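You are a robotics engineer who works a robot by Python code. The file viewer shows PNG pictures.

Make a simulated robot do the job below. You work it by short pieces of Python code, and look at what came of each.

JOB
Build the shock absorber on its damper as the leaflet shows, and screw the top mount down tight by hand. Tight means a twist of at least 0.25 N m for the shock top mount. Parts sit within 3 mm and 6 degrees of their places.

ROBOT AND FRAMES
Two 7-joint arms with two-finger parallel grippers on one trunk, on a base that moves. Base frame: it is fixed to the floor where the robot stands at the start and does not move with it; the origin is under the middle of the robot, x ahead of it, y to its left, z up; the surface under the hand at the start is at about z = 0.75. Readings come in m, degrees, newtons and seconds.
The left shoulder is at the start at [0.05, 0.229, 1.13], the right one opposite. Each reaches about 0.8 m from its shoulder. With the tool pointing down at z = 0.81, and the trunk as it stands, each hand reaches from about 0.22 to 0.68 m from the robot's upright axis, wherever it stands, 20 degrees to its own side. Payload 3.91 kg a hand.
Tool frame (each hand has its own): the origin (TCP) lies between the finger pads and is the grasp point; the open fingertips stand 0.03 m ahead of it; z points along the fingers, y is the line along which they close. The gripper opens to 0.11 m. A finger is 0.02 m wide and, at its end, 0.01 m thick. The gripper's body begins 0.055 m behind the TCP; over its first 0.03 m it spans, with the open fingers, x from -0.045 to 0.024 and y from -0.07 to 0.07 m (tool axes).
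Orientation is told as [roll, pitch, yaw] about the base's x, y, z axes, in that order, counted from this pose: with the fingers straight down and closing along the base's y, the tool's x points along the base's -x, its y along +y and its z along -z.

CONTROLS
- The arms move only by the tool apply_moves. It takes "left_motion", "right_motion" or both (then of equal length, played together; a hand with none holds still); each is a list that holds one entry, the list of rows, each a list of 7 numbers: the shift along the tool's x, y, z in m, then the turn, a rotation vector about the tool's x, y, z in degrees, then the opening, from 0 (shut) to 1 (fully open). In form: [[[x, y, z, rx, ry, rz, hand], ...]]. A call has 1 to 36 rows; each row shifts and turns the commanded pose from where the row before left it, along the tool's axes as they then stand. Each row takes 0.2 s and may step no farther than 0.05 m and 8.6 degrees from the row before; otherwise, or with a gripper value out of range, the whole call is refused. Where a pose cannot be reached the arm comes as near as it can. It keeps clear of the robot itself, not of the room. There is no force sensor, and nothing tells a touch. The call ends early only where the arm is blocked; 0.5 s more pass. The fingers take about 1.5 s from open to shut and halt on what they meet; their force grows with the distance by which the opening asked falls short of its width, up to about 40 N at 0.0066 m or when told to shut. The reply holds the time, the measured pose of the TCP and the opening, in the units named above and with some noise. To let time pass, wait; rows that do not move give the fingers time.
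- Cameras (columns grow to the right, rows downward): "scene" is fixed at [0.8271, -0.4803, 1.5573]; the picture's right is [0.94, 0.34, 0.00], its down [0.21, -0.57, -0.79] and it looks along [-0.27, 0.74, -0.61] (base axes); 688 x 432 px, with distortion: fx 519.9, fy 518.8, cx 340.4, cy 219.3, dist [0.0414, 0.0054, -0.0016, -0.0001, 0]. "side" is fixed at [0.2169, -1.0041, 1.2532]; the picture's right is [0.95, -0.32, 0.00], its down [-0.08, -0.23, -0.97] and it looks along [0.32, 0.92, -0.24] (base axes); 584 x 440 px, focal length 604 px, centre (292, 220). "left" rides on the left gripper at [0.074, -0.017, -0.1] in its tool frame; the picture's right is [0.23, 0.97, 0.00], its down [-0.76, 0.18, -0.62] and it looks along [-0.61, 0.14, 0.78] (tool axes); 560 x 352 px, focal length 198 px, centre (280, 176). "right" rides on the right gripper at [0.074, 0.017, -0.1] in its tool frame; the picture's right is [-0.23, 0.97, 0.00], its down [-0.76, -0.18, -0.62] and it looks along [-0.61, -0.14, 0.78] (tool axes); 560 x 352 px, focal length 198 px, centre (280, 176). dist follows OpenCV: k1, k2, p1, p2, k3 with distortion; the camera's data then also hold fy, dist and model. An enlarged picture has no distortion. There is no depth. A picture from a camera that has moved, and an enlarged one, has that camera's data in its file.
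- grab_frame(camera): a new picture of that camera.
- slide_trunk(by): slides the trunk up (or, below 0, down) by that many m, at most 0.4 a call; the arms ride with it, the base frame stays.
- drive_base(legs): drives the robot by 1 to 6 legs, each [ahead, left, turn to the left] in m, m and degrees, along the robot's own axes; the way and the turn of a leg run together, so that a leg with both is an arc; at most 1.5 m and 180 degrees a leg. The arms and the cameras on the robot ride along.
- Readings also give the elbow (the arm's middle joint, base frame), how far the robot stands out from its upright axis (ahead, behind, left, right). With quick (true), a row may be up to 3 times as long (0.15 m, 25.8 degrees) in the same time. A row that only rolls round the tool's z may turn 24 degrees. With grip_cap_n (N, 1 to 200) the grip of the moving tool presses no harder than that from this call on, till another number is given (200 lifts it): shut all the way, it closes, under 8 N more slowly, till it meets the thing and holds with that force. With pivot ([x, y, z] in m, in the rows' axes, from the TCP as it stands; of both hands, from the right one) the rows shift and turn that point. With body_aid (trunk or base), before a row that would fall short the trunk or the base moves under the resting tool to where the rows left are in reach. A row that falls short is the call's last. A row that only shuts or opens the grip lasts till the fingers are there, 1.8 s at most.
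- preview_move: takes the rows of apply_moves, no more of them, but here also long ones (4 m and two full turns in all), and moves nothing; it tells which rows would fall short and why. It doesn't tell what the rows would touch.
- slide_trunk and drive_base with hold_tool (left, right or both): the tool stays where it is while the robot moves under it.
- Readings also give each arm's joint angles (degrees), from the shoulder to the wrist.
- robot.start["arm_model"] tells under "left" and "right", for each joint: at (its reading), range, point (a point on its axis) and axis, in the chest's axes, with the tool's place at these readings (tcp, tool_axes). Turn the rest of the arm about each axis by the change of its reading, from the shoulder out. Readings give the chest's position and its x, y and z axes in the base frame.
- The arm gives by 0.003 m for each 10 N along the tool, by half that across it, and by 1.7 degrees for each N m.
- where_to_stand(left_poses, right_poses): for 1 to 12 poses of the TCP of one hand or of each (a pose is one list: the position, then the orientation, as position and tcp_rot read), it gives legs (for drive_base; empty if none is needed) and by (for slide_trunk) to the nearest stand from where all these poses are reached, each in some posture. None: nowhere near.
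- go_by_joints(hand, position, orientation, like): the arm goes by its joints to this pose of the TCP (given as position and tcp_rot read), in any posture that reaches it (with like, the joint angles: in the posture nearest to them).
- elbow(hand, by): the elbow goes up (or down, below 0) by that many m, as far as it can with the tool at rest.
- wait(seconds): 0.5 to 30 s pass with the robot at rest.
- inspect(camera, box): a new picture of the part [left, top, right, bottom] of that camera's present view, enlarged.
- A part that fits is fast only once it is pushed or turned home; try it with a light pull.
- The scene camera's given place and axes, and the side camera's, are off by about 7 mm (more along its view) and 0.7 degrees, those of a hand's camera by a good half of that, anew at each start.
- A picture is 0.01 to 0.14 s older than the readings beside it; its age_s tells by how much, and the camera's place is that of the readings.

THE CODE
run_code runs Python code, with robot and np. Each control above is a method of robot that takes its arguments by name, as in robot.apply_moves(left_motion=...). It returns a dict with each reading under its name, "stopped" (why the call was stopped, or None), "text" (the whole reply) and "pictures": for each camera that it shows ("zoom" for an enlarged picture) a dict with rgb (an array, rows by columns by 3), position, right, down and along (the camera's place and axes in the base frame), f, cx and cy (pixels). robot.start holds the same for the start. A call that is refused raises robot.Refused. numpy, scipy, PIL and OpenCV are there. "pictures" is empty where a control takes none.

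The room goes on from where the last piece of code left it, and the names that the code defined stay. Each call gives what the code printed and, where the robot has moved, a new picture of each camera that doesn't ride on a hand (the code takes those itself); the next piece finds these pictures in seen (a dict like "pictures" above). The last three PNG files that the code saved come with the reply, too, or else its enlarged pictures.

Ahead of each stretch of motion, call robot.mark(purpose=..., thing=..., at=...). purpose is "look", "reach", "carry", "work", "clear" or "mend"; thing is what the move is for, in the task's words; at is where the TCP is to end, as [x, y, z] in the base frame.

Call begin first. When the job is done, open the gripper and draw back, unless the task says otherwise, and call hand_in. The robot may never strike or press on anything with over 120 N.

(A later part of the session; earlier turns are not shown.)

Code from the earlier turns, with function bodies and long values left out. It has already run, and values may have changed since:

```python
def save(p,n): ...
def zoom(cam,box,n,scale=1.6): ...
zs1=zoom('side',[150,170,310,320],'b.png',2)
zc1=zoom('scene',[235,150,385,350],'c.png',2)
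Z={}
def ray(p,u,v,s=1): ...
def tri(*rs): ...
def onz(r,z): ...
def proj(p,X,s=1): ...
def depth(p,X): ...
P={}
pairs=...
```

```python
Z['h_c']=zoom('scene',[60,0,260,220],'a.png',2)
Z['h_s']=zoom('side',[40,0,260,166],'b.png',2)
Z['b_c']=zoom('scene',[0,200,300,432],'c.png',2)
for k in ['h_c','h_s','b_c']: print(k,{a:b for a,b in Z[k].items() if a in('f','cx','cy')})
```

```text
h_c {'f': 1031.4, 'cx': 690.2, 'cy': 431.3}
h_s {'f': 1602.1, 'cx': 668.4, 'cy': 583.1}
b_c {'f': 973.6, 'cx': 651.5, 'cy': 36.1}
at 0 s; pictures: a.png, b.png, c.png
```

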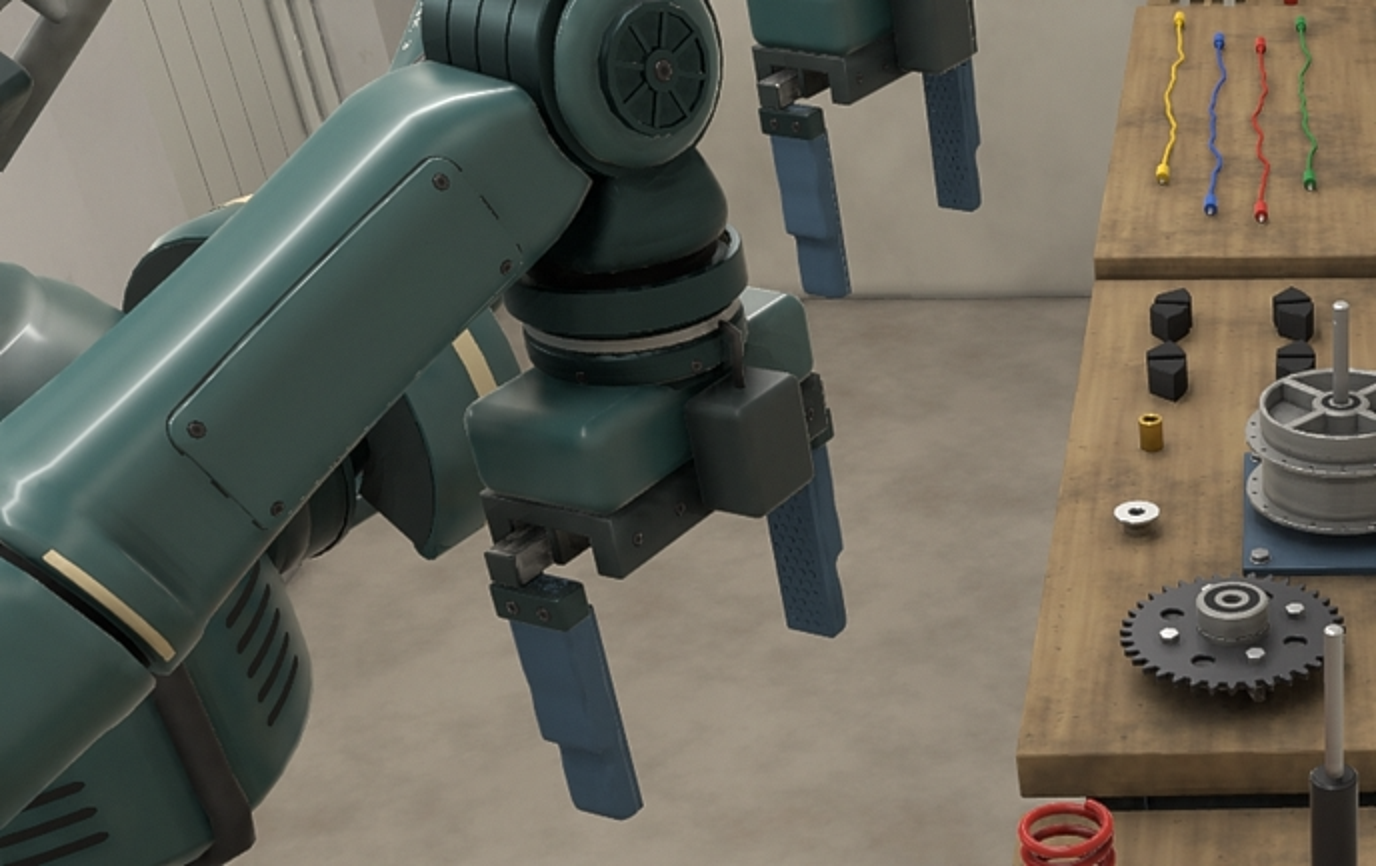

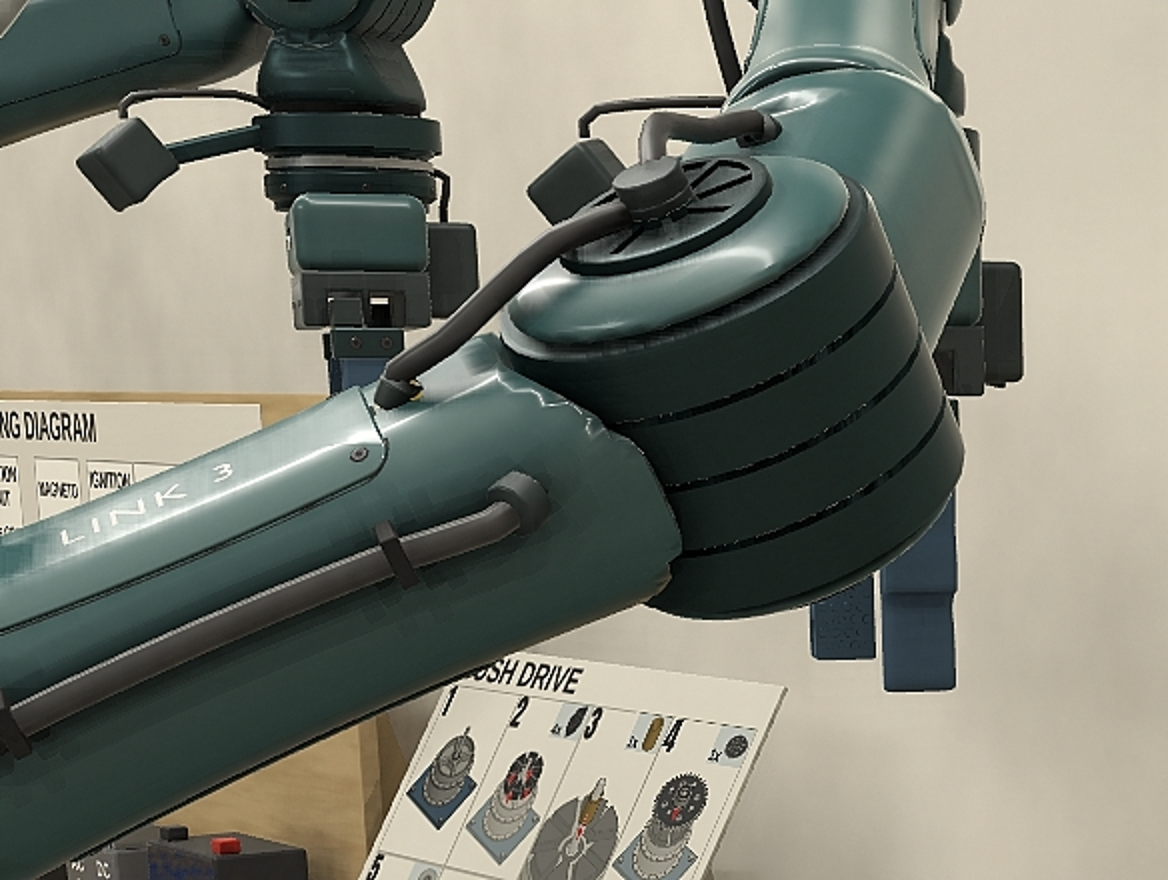

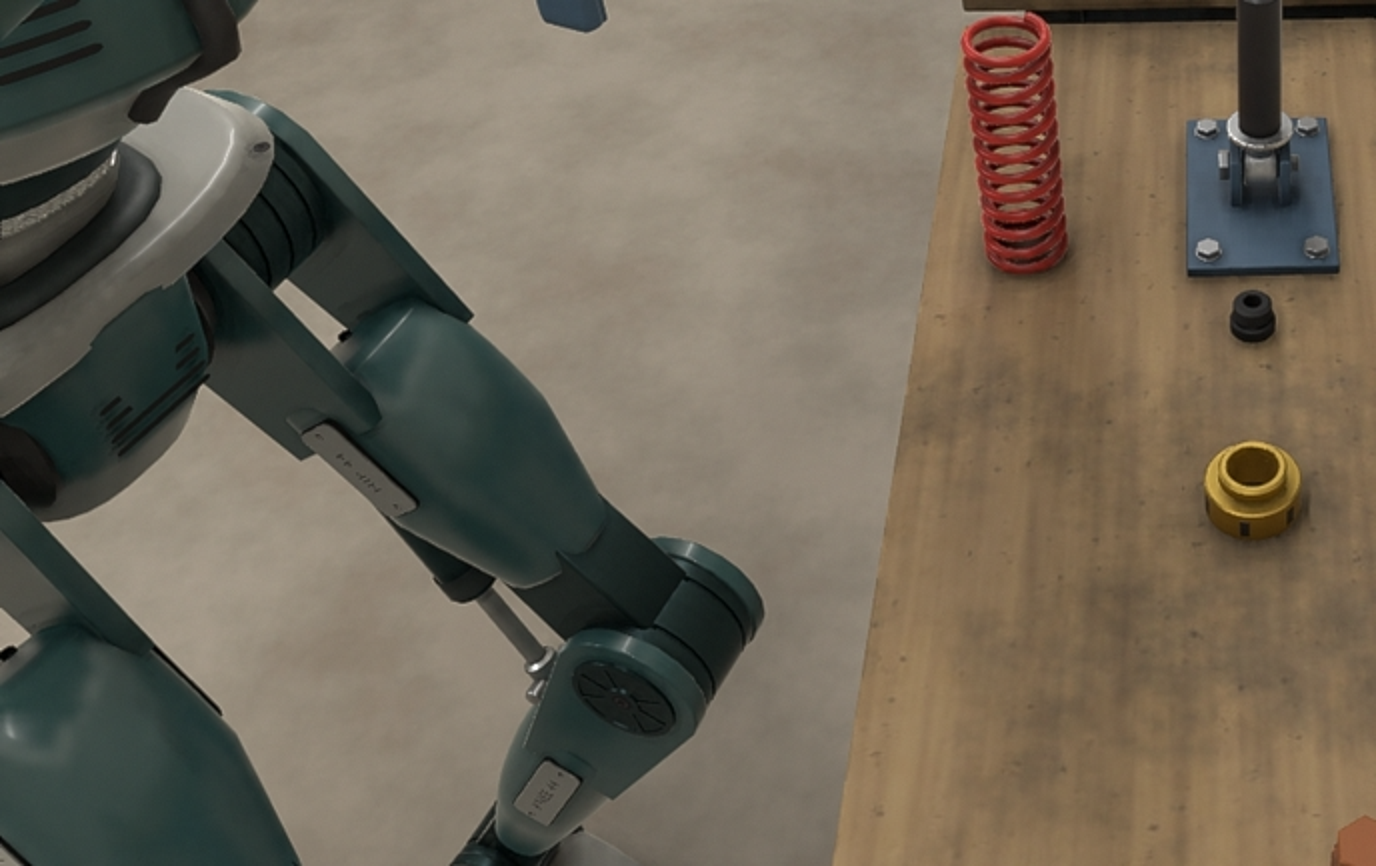

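```python
Z['lf_c']=zoom('scene',[330,110,600,432],'a.png',2)
Z['lf_s']=zoom('side',[200,140,480,350],'b.png',2)
Z['lo_s']=zoom('side',[0,200,320,440],'c.png',2)
for k in ['lf_c','lf_s','lo_s']: print(k,{a:b for a,b in Z[k].items() if a in('f','cx','cy')})
for yaw in (60,-120):
    print(yaw,robot.where_to_stand(right_poses=[[0.917,0.13,0.81,0,0,yaw]])['text'])
    print(yaw,robot.where_to_stand(left_poses=[[0.917,0.13,0.81,0,0,yaw]])['text'])
```

```text
lf_c {'f': 700.9, 'cx': 218.8, 'cy': 147.1}
lf_s {'f': 1260.7, 'cx': 191.9, 'cy': 167.9}
lo_s {'f': 1103.1, 'cx': 532.9, 'cy': 38.5}
60 legs: [[0.15, 0.15, 0.0], [0.0, 0.0, 60.0]]
by: -0.1
60 legs: [[0.225, 0.075, 0.0], [0.0, 0.0, -60.0]]
by: -0.3
-120 legs: [[0.15, 0.15, 0.0], [0.0, 0.0, 60.0]]
by: -0.1
-120 legs: [[0.225, 0.075, 0.0], [0.0, 0.0, -60.0]]
by: -0.3
at 0 s; pictures: scene, side, a.png, b.png, c.png
```

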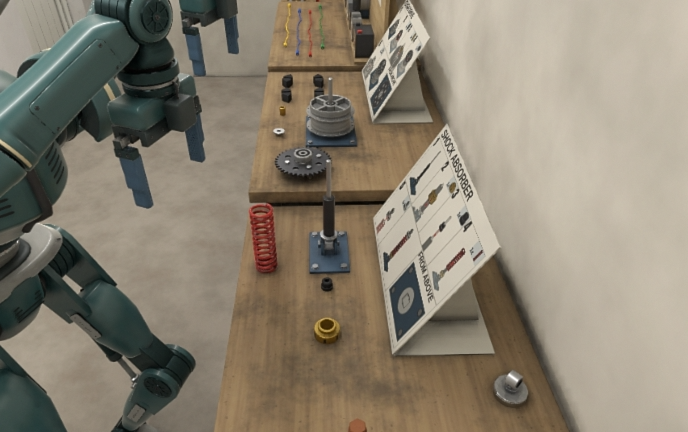

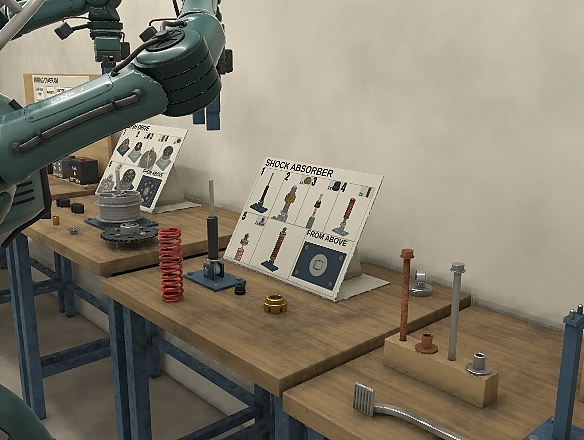

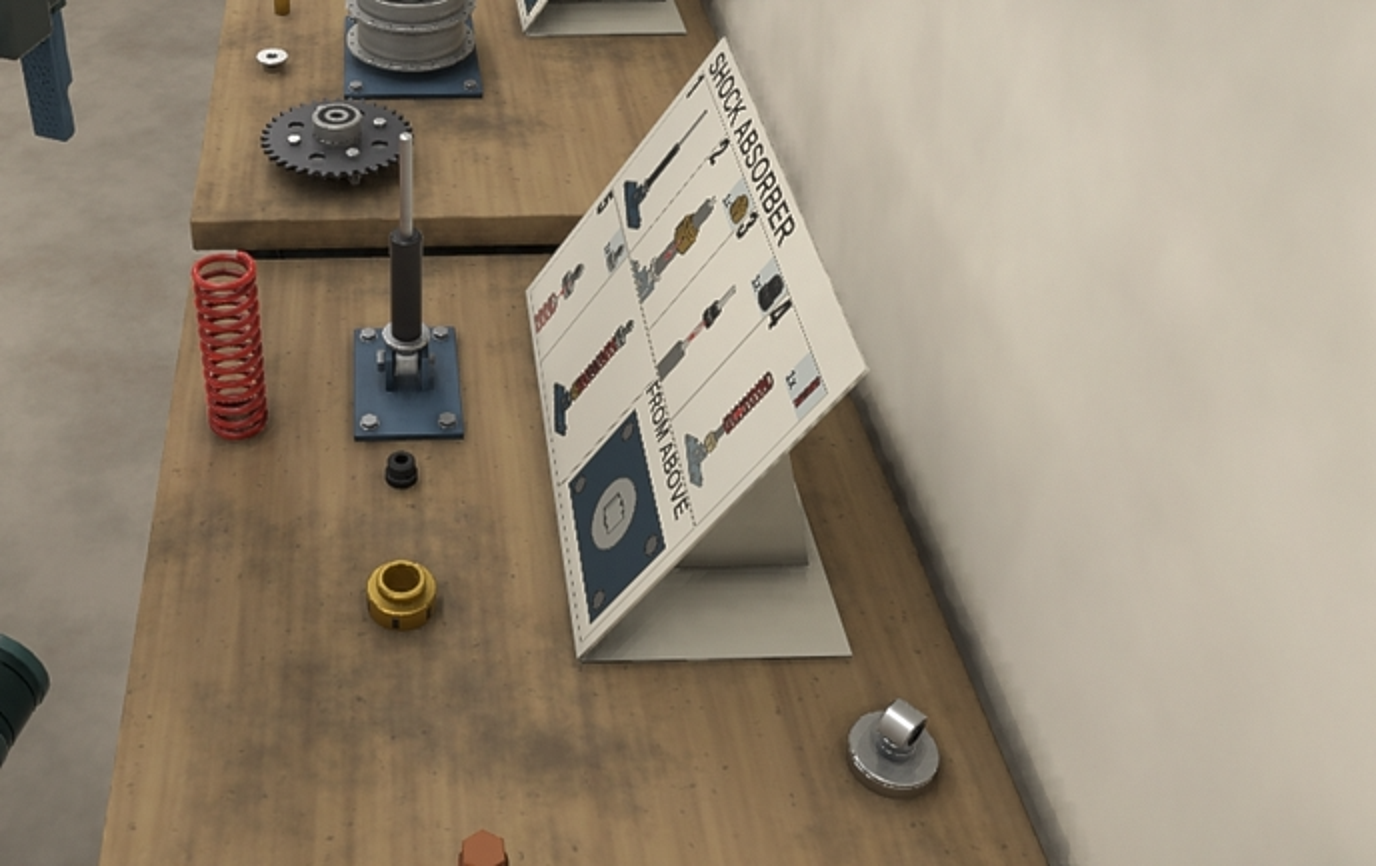

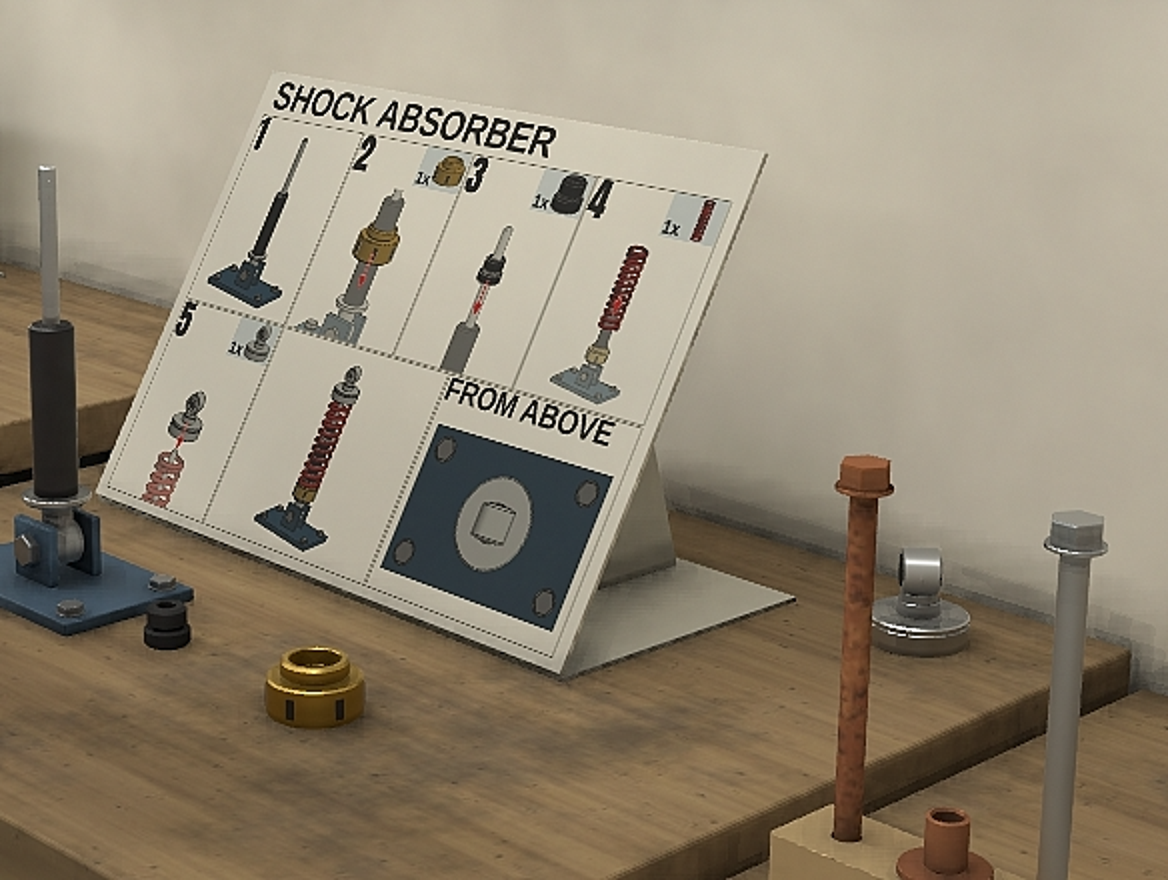

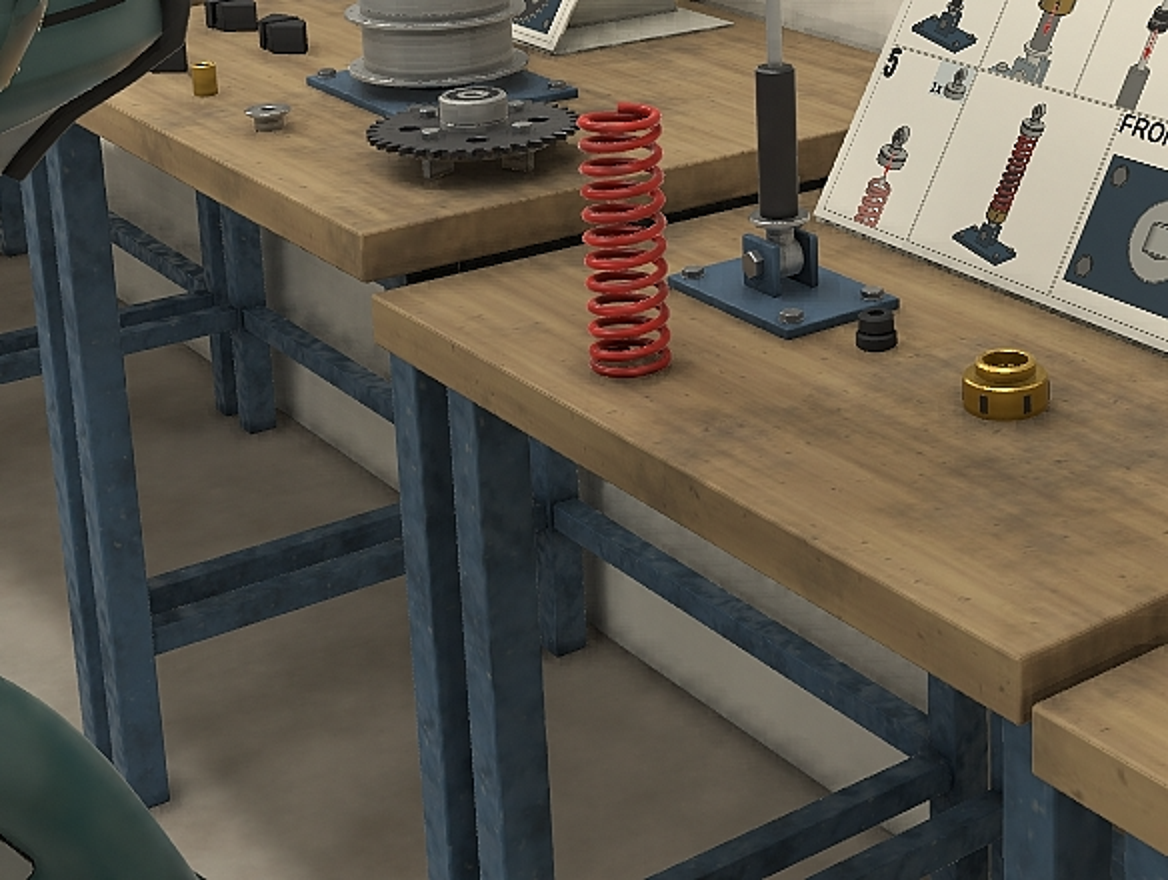

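```python
pairs={
'lf_TL':((Z['lf_c'],723,38),(Z['lf_s'],273,72)),
'lf_TR':((Z['lf_c'],864,370),(Z['lf_s'],765,151)),
'lf_BL':((Z['lf_c'],527,291),(Z['lf_s'],96,494)),
'lf_BR':((Z['lf_c'],578,656),(Z['lf_s'],557,673)),
'lf_foot':((Z['lf_c'],851,655),(Z['lf_s'],796,597)),
'rustbolt':((Z['lf_c'],483,846),(Z['lf_s'],865,459)),
'sprocket':((Z['lf_c'],338,114),(Z['lo_s'],474,93)),
'bench2corner':((Z['lf_c'],191,219),(Z['lo_s'],362,234)),
}
for k,(a,b) in pairs.items():
    x,e=tri(ray(*a,2),ray(*b,2));P[k]=x; print(k,x,e)
for k,(p,u,v) in {'e1':(Z['lf_c'],178,380),'e2':(Z['lf_c'],101,860),'cFL':(Z['lo_s'],374,294),'cFR':(Z['lo_s'],1021,660),'w1':(Z['lf_c'],850,400),'w2':(Z['lf_c'],1048,860),'cBR':(Z['lf_s'],1130,651)}.items():
    P[k]=onz(ray(p,u,v,2),0.757);print(k,P[k])
d=P['e1']-P['e2']; th=np.degrees(np.arctan2(d[1],d[0]))-90; print('bench normal',th)
N=np.array([np.cos(np.radians(th)),np.sin(np.radians(th)),0]);T=np.array([-N[1],N[0],0])
for k in P: print(k,'n %.3f t %.3f z %.3f'%(P[k]@N,P[k]@T,P[k][2]))
o,d=ray(Z['b_c'],625,700,2)
for y in (0.05,0.1,0.15,0.2): print('knee',o+d*(y-o[1])/d[1])
print('legs',onz(ray(Z['lo_s'],150,803,2),0)@np.c_[N,T],onz(ray(Z['lo_s'],560,657,2),0)@np.c_[N,T])
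```

```text
lf_TL [0.6867 0.5867 1.0177] [0.0011, 0.0011]
lf_TR [0.8458 0.1936 1.0204] [0.0015, 0.0015]
lf_BL [0.5464 0.5267 0.759 ] [0.0004, 0.0004]
lf_BR [0.7048 0.1358 0.7619] [0.0007, 0.0007]
lf_foot [0.8829 0.206  0.7584] [0.0016, 0.0016]
rustbolt [ 0.7229 -0.1347  0.9549] [0.0003, 0.0003]
sprocket [0.3156 0.6258 0.8479] [0.0002, 0.0002]
bench2corner [0.2272 0.4738 0.7966] [0.0019, 0.0019]
e1 [0.2998 0.3032 0.757 ]
e2 [ 0.4712 -0.1105  0.757 ]
cFL [0.2327 0.4597 0.757 ]
cFR [ 0.4905 -0.1451  0.757 ]
w1 [0.8498 0.4775 0.757 ]
w2 [1.017  0.0899 0.757 ]
cBR [1.0151 0.0773 0.757 ]
bench normal 22.508821514463648
collar_top n 0.582 t -0.091 z 0.786
bump_top n 0.584 t 0.037 z 0.779
rod_top n 0.594 t 0.155 z 1.003
body_top n 0.593 t 0.154 z 0.913
flange n 0.591 t 0.151 z 0.813
spring_top n 0.452 t 0.109 z 0.915
spring_bot n 0.450 t 0.109 z 0.760
bolt_fl n 0.559 t 0.093 z 0.770
bolt_fr n 0.624 t 0.094 z 0.769
bolt_bl n 0.558 t 0.208 z 0.769
plate_corner_bot n 0.547 t 0.080 z 0.759
plate_corner2_bot n 0.636 t 0.082 z 0.757
mount_disc n 0.897 t -0.232 z 0.771
mount_eye n 0.898 t -0.231 z 0.795
lf_TL n 0.859 t 0.279 z 1.018
lf_TR n 0.855 t -0.145 z 1.020
lf_BL n 0.706 t 0.277 z 0.759
lf_BR n 0.703 t -0.144 z 0.762
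lf_foot n 0.895 t -0.148 z 0.758
rustbolt n 0.616 t -0.401 z 0.955
sprocket n 0.531 t 0.457 z 0.848
bench2corner n 0.391 t 0.351 z 0.797
e1 n 0.393 t 0.165 z 0.757
e2 n 0.393 t -0.282 z 0.757
cFL n 0.391 t 0.336 z 0.757
cFR n 0.398 t -0.322 z 0.757
w1 n 0.968 t 0.116 z 0.757
w2 n 0.974 t -0.306 z 0.757
cBR n 0.967 t -0.317 z 0.757
knee [0.1845 0.05   0.5117]
knee [0.1239 0.1    0.4132]
knee [0.0633 0.15   0.3146]
knee [0.0027 0.2    0.216 ]
legs [0.4372 1.0911] [0.8949 1.0826]
at 0 s; pictures: none, as the robot has not moved
```

```python
from scipy.spatial.transform import Rotation as Rot, Slerp
from scipy.optimize import least_squares
AM=robot.start['arm_model']
R0=np.diag([-1.,1,-1])
def R_from_rpy(rpy): return Rot.from_euler('xyz',rpy,degrees=True).as_matrix()@R0
def rpy_from_R(R): return Rot.from_matrix(R@R0.T).as_euler('xyz',degrees=True)
def Rtool(az,a):  # fingers point to azimuth az, a degrees below the horizontal, camera underneath
    return Rot.from_euler('z',az,degrees=True).as_matrix()@Rot.from_euler('y',-(90-a),degrees=True).as_matrix()@R0
def fk(h,q):
    m=AM[h];R=np.eye(3);t=np.zeros(3);pts=[]
    for i in range(7):
        p=np.array(m['point'][i]);ax=np.array(m['axis'][i]);ax=ax/np.linalg.norm(ax)
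        pts.append(R@p+t)
        Ri=Rot.from_rotvec(ax*np.radians(q[i]-m['at'][i])).as_matrix()
        t=R@(p-Ri@p)+t;R=R@Ri
    return R@np.array(m['tcp'])+t,R@np.array(m['tool_axes']).T,np.array(pts)
def chest(x=0,y=0,hd=0,z=1.13): return np.array([x,y,z]),Rot.from_euler('z',hd,degrees=True).as_matrix()
def ik(h,p,R,q0,ch=None,w=2e-4):
    c,Rc=ch or chest(); pl=Rc.T@(np.array(p)-c);Rl=Rc.T@R
    rg=np.array(AM[h]['range']);q0=np.clip(np.array(q0,float),rg[:,0]+.01,rg[:,1]-.01)
    def f(q):
        a,b,_=fk(h,q);return np.r_[a-pl,0.3*Rot.from_matrix(b@Rl.T).as_rotvec(),w*np.radians(q-q0)*5]
    s=least_squares(f,q0,bounds=(rg[:,0],rg[:,1]),x_scale=50)
    a,b,pts=fk(h,s.x)
    return s.x,np.linalg.norm(s.fun[:6]),(Rc@pts.T).T+c
def rows_path(p0,R0_,wps,step=0.04,ang=7.5):
    """wps: list of (p,R,opening[,n rows]); straight pieces"""
    rows=[];p=np.array(p0,float);R=R0_;poses=[]
    for w in wps:
        p1,R1,op=np.array(w[0],float),w[1],w[2]
        rv=Rot.from_matrix(R.T@R1).as_rotvec()
        n=w[3] if len(w)>3 else max(1,int(np.ceil(max(np.linalg.norm(p1-p)/step,np.degrees(np.linalg.norm(rv))/ang))))
        dp=(p1-p)/n
        for i in range(n):
            rows.append([*(R.T@dp),*np.degrees(rv/n),op]);p=p+dp;R=R@Rot.from_rotvec(rv/n).as_matrix();poses.append((p.copy(),R.copy()))
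    return [[float(x) for x in r] for r in rows],poses
S=robot.start
print(Rtool(0,42), rpy_from_R(Rtool(20,42)))
pL=np.array(S['left_position']);RL=R_from_rpy(S['left_tcp_rot'])
Rg=Rtool(20,42);G=np.array([0.5724,0.1386,0.776]);pg=G-0.018*Rg[:,2]
Rp=Rtool(-25,42);Gp=np.array([0.489,0.369,1.04])
rows,poses=rows_path(pL,RL,[(pg+[0,0,0.25],Rg,.7),(pg,Rg,.7),(pg+[0,0,0.22],Rg,.7),(Gp-0.018*Rp[:,2],Rp,.7),(Gp-0.018*Rp[:,2]-[0,0,.22],Rp,.7)],step=0.05,ang=8.5)
print(len(rows))
r=robot.preview_move(left_motion=[rows]);print(r['text'],r.keys())
q=S['left_joint angles']
for i,(p,R) in enumerate(poses):
    q,e,pts=ik('left',p,R,q)
    if i%2==0:print(i,p,q.round(0),round(e,4),pts[3],pts[5])
```

```text
[[-0.6691  0.      0.7431]
 [ 0.      1.      0.    ]
 [-0.7431  0.     -0.6691]] [  0. -48.  20.]
30
left hand would fall short: row 8, 10, 11, 12, 13, 14 (row 8: the arm would meet the other arm; short by 0.037 m and 5.0 degrees; another posture of the arm reaches the last pose; with body_aid the robot looks for a place from which the rows are in reach) dict_keys(['stopped', 'text', 'left hand would fall short', 'pictures'])
0 [0.3172 0.3201 1.1924] [  8. 130.  21. 115. 134. -92.  34.] 0.0 [0.0392 0.4631 1.3338] [0.2973 0.3164 1.3813]
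2 [0.3865 0.2669 1.1483] [ -4. 139.  25. 119. 126. -69.  49.] 0.0 [0.0854 0.4249 1.3684] [0.329  0.2532 1.3288]
4 [0.4558 0.2138 1.1042] [-22. 147.  35. 119. 105. -58.  75.] 0.0 [0.165  0.3883 1.3706] [0.3642 0.1875 1.2685]
6 [0.5252 0.1606 1.0601] [-56. 147.  63. 111.  71. -76.  97.] 0.0 [0.2782 0.3829 1.2739] [0.4045 0.1199 1.2011]
8 [0.5598 0.134  0.9964] [-66. 147.  62. 111.  55. -74. 105.] 0.0343 [0.3001 0.383  1.2311] [0.414  0.1221 1.1344]
10 [0.5598 0.134  0.913 ] [-66. 147.  50. 113.  47. -64. 115.] 0.0646 [0.3003 0.385  1.2273] [0.4062 0.1492 1.0737]
12 [0.5598 0.134  0.8297] [-66. 147.  39. 114.  40. -55. 123.] 0.1077 [0.3001 0.3872 1.2244] [0.398  0.1806 1.0291]
14 [0.5598 0.134  0.832 ] [-66. 147.  40. 114.  40. -55. 123.] 0.1063 [0.3001 0.3872 1.2245] [0.3982 0.1798 1.0301]
16 [0.5598 0.134  0.92  ] [-66. 147.  51. 113.  48. -65. 114.] 0.0615 [0.3003 0.3849 1.2276] [0.4069 0.1467 1.0782]
18 [0.5598 0.134  1.008 ] [-66. 147.  64. 110.  56. -75. 104.] 0.0312 [0.3    0.3828 1.2317] [0.4149 0.119  1.1441]
20 [0.5322 0.2142 1.0227] [-62. 131.  60. 119.  52. -64.  87.] 0.0 [0.2437 0.4531 1.2236] [0.3915 0.2019 1.1498]
22 [0.5045 0.2944 1.0374] [-55. 107.  57. 122.  64. -50.  50.] 0.0 [0.1432 0.5206 1.1823] [0.3654 0.3189 1.1645]
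24 [0.4769 0.3747 1.052 ] [-51.  90.  60. 114.  94. -50.  -1.] 0.0 [0.0707 0.5389 1.1339] [0.3489 0.4342 1.1792]
26 [0.4769 0.3747 0.964 ] [-59.  90.  52. 114.  88. -35.  -1.] 0.0 [0.0693 0.539  1.1271] [0.3489 0.4343 1.0912]
28 [0.4769 0.3747 0.876 ] [-66.  96.  40. 110.  80. -16.   4.] 0.0 [0.0983 0.5358 1.1347] [0.3489 0.4343 1.0032]
at 0 s; pictures: scene, side
```

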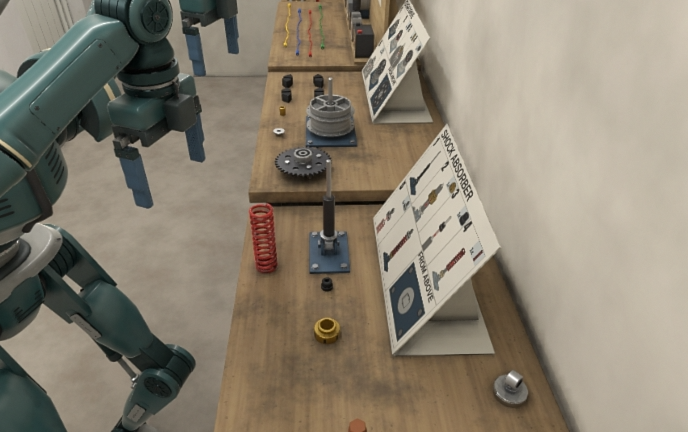

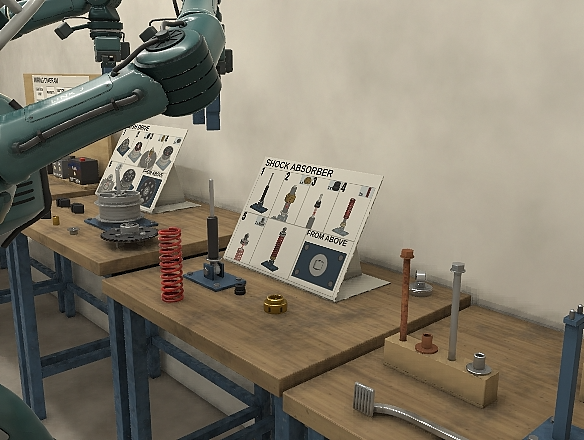

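```python
def ik_el(h,p,R,el,q0,ch=None,w=0.01):
    c,Rc=ch or chest(); pl=Rc.T@(np.array(p)-c);Rl=Rc.T@R; ell=Rc.T@(np.array(el)-c)
    rg=np.array(AM[h]['range']);q0=np.clip(np.array(q0,float),rg[:,0]+.01,rg[:,1]-.01)
    def f(q):
        a,b,pts=fk(h,q);return np.r_[a-pl,0.3*Rot.from_matrix(b@Rl.T).as_rotvec(),w*(pts[3]-ell)]
    s=least_squares(f,q0,bounds=(rg[:,0],rg[:,1]),x_scale=50,max_nfev=60)
    a,b,pts=fk(h,s.x)
    return s.x,np.linalg.norm(s.fun[:6]),(Rc@pts.T).T+c
def segd(a,b,c,d,n=25):
    A=a+np.linspace(0,1,n)[:,None]*(b-a);B=c+np.linspace(0,1,n)[:,None]*(d-c)
    return np.linalg.norm(A[:,None]-B[None],axis=2).min()
SPR=(np.array([.375,.273,.76]),np.array([.375,.273,.905]));ROD=(np.array([.489,.369,.76]),np.array([.489,.369,1.003]))
rng=np.random.default_rng(0)
def sols(h,p,R,el,ch=None,n=10):
    out=[];rg=np.array(AM[h]['range'])
    for i in range(n):
        q,e,pts=ik_el(h,p,R,el,rng.uniform(rg[:,0],rg[:,1]),ch)
        if e<0.002 and not any(np.abs(q-o[0]).max()<8 for o in out): out.append((q,pts))
    return out
keys={'collar pick':([0.5724,0.1386,0.776],20,42),'collar hover':([.489,.369,1.04],-20,42),'collar seat':([.489,.369,.825],-20,42),
'bump pick':([.5255,.258,.775],30,60),'bump hover':([.489,.369,1.03],0,60),'spring pick':([.375,.273,.89],-10,60),'spring hover':([.489,.369,1.15],-10,60)}
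for k,(G,az,a) in keys.items():
    R=Rtool(az,a);p=np.array(G)-0.018*R[:,2]
    print(k)
    for q,pts in sols('left',p,R,[0.2,0.55,1.12]):
        print('  ',q.round(0),'el',pts[3].round(3),'wr',pts[5].round(3),'spring %.3f rod %.3f'%(segd(pts[3],pts[5],*SPR)-.025,segd(pts[3],pts[5],*ROD)))
```

```text
collar pick
   [  26.   11.  -41.   91.  164.   79. -120.] el [0.2   0.276 0.862] wr [0.427 0.086 0.915] spring 0.085 rod 0.257
   [  69.   25. -101.   91. -160.   78.  -75.] el [0.317 0.345 1.021] wr [0.427 0.086 0.915] spring 0.057 rod 0.168
collar hover
   [-41.  90.  51. 117.  88. -51.   9.] el [0.07  0.539 1.134] wr [0.344 0.422 1.179] spring 0.289 rod 0.234
   [  29.   37.   19.  117. -124.  104.  172.] el [0.185 0.419 0.924] wr [0.344 0.422 1.179] spring 0.201 rod 0.223
   [ 13.  82.   2. 117.  83. -59.   8.] el [0.08  0.536 1.092] wr [0.344 0.422 1.179] spring 0.289 rod 0.234
   [156.  10. 147. 117.  87.  41.  55.] el [0.187 0.293 1.401] wr [0.344 0.422 1.179] spring 0.289 rod 0.234
   [ -2. 124. -11. 117. -56.  17. 172.] el [0.076 0.487 1.3  ] wr [0.344 0.422 1.179] spring 0.289 rod 0.234
   [  13.   81.    2.  117.  -97.   60. -172.] el [0.08  0.536 1.09 ] wr [0.344 0.422 1.179] spring 0.289 rod 0.234
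collar seat
   [  56.   83.  -85.  109. -126.   18. -153.] el [0.099 0.534 1.099] wr [0.344 0.422 0.964] spring 0.138 rod 0.155
   [ 17.  80. -41. 109.  59. -24.  16.] el [0.084 0.532 1.069] wr [0.344 0.422 0.964] spring 0.138 rod 0.155
   [-61. 106.  22. 109.  10.  -9.  82.] el [0.139 0.525 1.159] wr [0.344 0.422 0.964] spring 0.138 rod 0.155
   [  -6.   54.    2.  109. -120.   48.  172.] el [0.049 0.479 0.945] wr [0.344 0.422 0.964] spring 0.138 rod 0.155
bump pick
   [  75.   45. -103.  100.   43.  -71.  100.] el [0.274 0.434 1.067] wr [0.435 0.206 0.955] spring 0.056 rod 0.138
   [ 67.  46. -92. 100.  40. -76.  95.] el [0.262 0.437 1.039] wr [0.435 0.206 0.955] spring 0.049 rod 0.141
   [  75.   45. -103.  100. -137.   71.  -80.] el [0.274 0.434 1.067] wr [0.435 0.206 0.955] spring 0.056 rod 0.138
bump hover
   [151.  -7. 147. 113.  67.  34. 103.] el [0.213 0.204 1.393] wr [0.385 0.369 1.21 ] spring 0.295 rod 0.232
   [  99.   77.  -84.  113. -100.   78. -144.] el [0.137 0.527 1.145] wr [0.385 0.369 1.21 ] spring 0.294 rod 0.232
   [ 71.  74. -52. 113.  75. -85.  35.] el [0.148 0.523 1.108] wr [0.385 0.369 1.21 ] spring 0.289 rod 0.232
   [ 151.   -7.  147.  113. -113.  -34.  -77.] el [0.213 0.204 1.393] wr [0.385 0.369 1.21 ] spring 0.295 rod 0.232
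spring pick
   [ 116.   81. -133.  142. -128.   59. -119.] el [0.111 0.533 1.145] wr [0.273 0.291 1.07 ] spring 0.170 rod 0.240
   [ 33.  81. -46. 142.  52. -68.  52.] el [0.095 0.533 1.086] wr [0.273 0.291 1.07 ] spring 0.170 rod 0.240
   [ 19.  78. -30. 142.  52. -72.  50.] el [0.09  0.53  1.065] wr [0.273 0.291 1.07 ] spring 0.170 rod 0.240
   [ 116.   81. -133.  142.   52.  -59.   61.] el [0.111 0.533 1.145] wr [0.273 0.291 1.07 ] spring 0.170 rod 0.240
spring hover
   [100. -23.  64. 100. 108. 115. 102.] el [0.337 0.127 1.188] wr [0.387 0.387 1.33 ] spring 0.296 rod 0.307
   [-37. 111.  63. 100. 101. -81.  19.] el [0.134 0.512 1.225] wr [0.387 0.387 1.33 ] spring 0.401 rod 0.343
   [  85.   65.  -45.  100.   83. -103.   20.] el [0.193 0.505 1.132] wr [0.387 0.387 1.33 ] spring 0.343 rod 0.313
   [ -41.  110.   68.  100.  -80.   82. -160.] el [0.138 0.514 1.218] wr [0.387 0.387 1.33 ] spring 0.399 rod 0.342
   [ 93.  68. -55. 100.  86. -99.  21.] el [0.181 0.51  1.148] wr [0.387 0.387 1.33 ] spring 0.357 rod 0.321
   [ -5. 147.  -2. 100. -30.  46. 172.] el [0.092 0.398 1.387] wr [0.387 0.388 1.33 ] spring 0.415 rod 0.343
at 0 s; pictures: none, as the robot has not moved
```

```python
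Z['fr_c']=zoom('scene',[110,140,224,212],'a.png',2)
Z['fl_c']=zoom('scene',[160,20,274,92],'b.png',2)
Z['fr_s']=zoom('side',[160,75,257,148],'c.png',2)
rs=[robot.grab_frame(camera='left') for i in range(1)]
print(rs[0].keys())
for k in ['fr_c','fl_c','fr_s']: print(k,{a:b for a,b in Z[k].items() if a in('f','cx','cy')})
def fcorners(p,R,w):
    return {(sx,sy,o):np.array(p)+R@np.array([sx*0.01,sy*(w/2+o*0.01),0.03]) for sx in(-1,1) for sy in(-1,1) for o in(0,1)}
pR=np.array(S['right_position']);RR=R_from_rpy(S['right_tcp_rot'])
for nm,p,R,ks in (('R',pR,RR,['fr_c','fr_s']),('L',pL,RL,['fl_c'])):
    for k in ks:
        print(nm,k,{c:proj(Z[k],X,2).round(0).tolist() for c,X in fcorners(p,R,0.11).items()})
```

```text
dict_keys(['stopped', 'text', 'taken', 'pictures'])
fr_c {'f': 3127.5, 'cx': 1380.1, 'cy': 475.7}
fl_c {'f': 3145.1, 'cx': 1084.3, 'cy': 1197.6}
fr_s {'f': 3639.1, 'cx': 794.7, 'cy': 873.2}
R fr_c {(-1, -1, 0): [627.0, 793.0], (-1, -1, 1): [570.0, 846.0], (-1, 1, 0): [1174.0, 287.0], (-1, 1, 1): [1218.0, 246.0], (1, -1, 0): [470.0, 756.0], (1, -1, 1): [412.0, 807.0], (1, 1, 0): [1030.0, 257.0], (1, 1, 1): [1075.0, 217.0]}
R fr_s {(-1, -1, 0): [742.0, 641.0], (-1, -1, 1): [759.0, 648.0], (-1, 1, 0): [578.0, 574.0], (-1, 1, 1): [565.0, 568.0], (1, -1, 0): [593.0, 646.0], (1, -1, 1): [608.0, 653.0], (1, 1, 0): [442.0, 578.0], (1, 1, 1): [430.0, 572.0]}
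L fl_c {(-1, -1, 0): [605.0, 674.0], (-1, -1, 1): [569.0, 699.0], (-1, 1, 0): [959.0, 427.0], (-1, 1, 1): [988.0, 406.0], (1, -1, 0): [489.0, 657.0], (1, -1, 1): [454.0, 681.0], (1, 1, 0): [851.0, 412.0], (1, 1, 1): [881.0, 392.0]}
at 0 s; pictures: a.png, b.png, c.png
```

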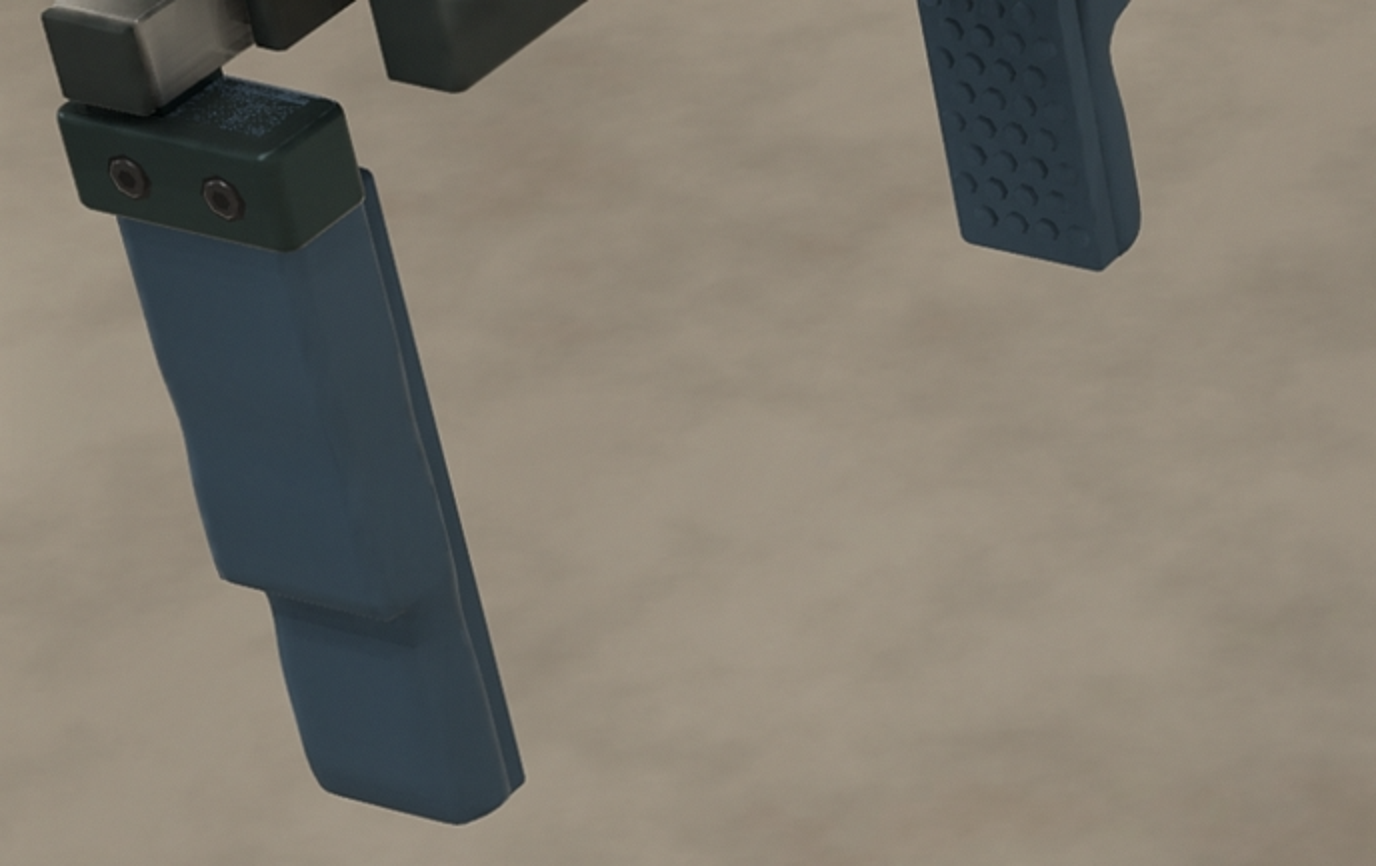

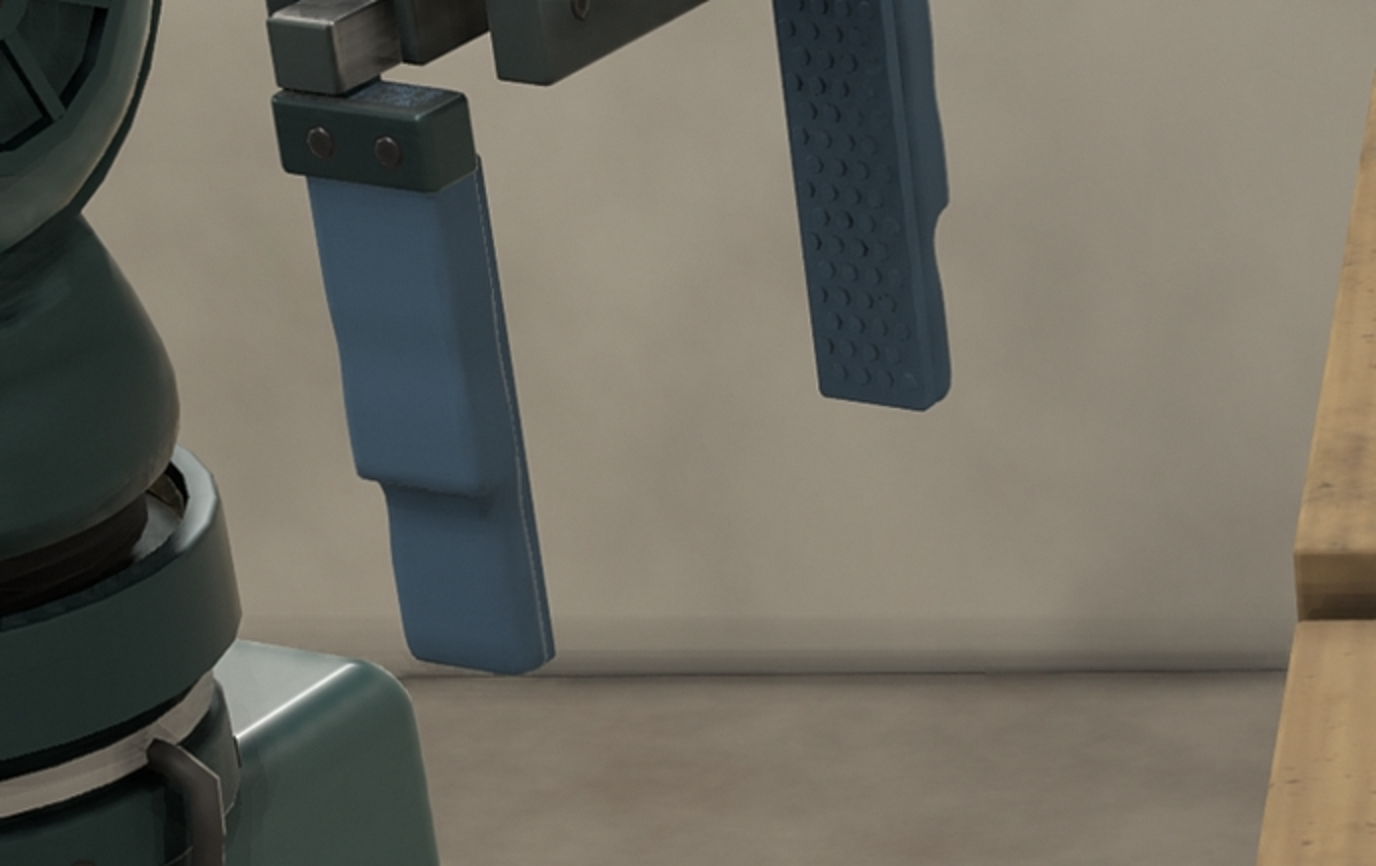

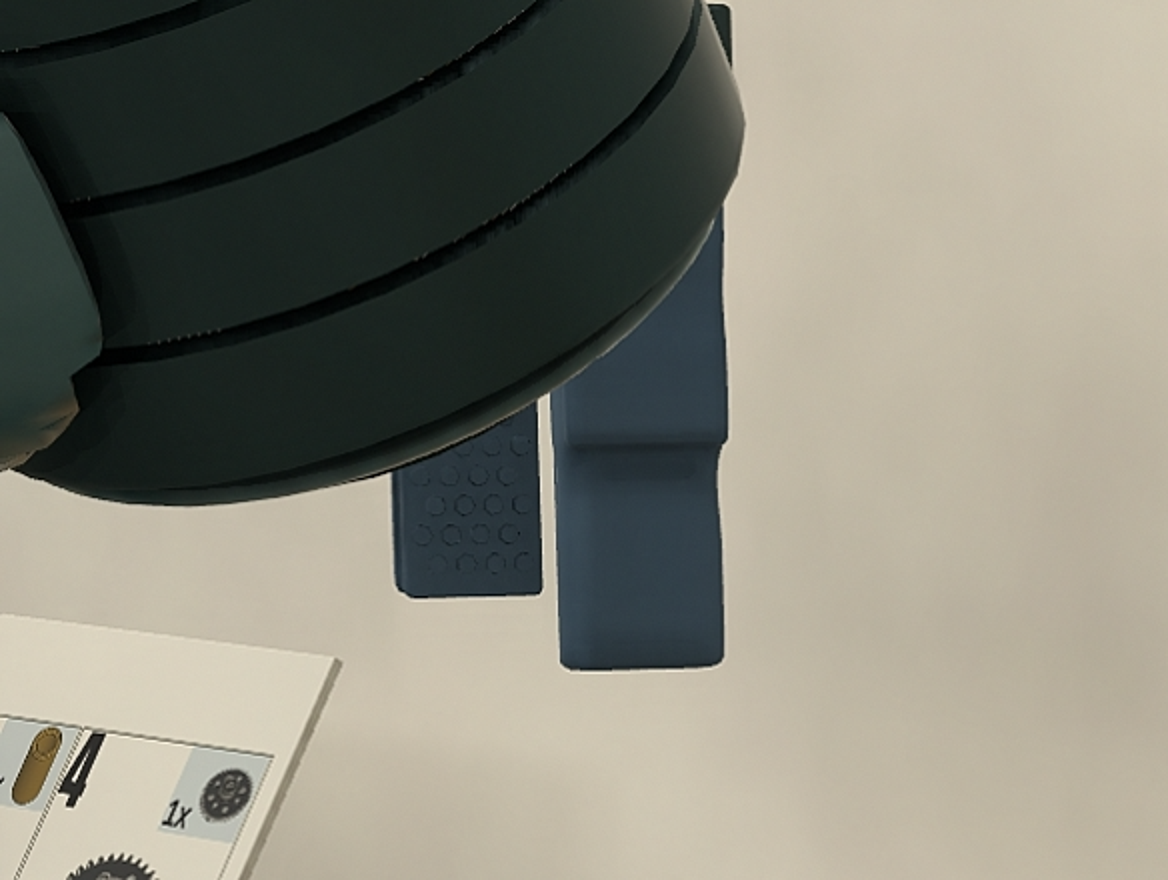

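```python
Z['r0']=zoom('right',[320,0,560,150],'a.png',2.5)
Z['l0']=zoom('left',[0,0,560,352],'b.png',2.5)
Z['r0f']=zoom('right',[140,90,400,250],'c.png',2.5)
for k in ['r0','l0','r0f']: print(k,{a:b for a,b in Z[k].items() if a!='rgb'})
```

```text
r0 {'position': array([0.3432, 0.0188, 1.2925]), 'right': array([ 0.2255,  0.9743, -0.0012]), 'down': array([ 0.7614, -0.1755,  0.6241]), 'along': array([ 0.6078, -0.1417, -0.7813]), 'f': 463.2, 'cx': -93.3, 'cy': 410.7, 'age_s': 0.027}
l0 {'position': array([0.2089, 0.3298, 1.316 ]), 'right': array([-0.2282,  0.9736,  0.0003]), 'down': array([0.7601, 0.178 , 0.6249]), 'along': array([ 0.6084,  0.1428, -0.7807]), 'f': 198.5, 'cx': 280.0, 'cy': 176.0, 'age_s': 0.015}
r0f {'position': array([0.3432, 0.0188, 1.2925]), 'right': array([ 0.2255,  0.9743, -0.0012]), 'down': array([ 0.7614, -0.1755,  0.6241]), 'along': array([ 0.6078, -0.1417, -0.7813]), 'f': 427.5, 'cx': 301.5, 'cy': 188.9, 'age_s': 0.027}
at 0 s; pictures: a.png, b.png, c.png
```

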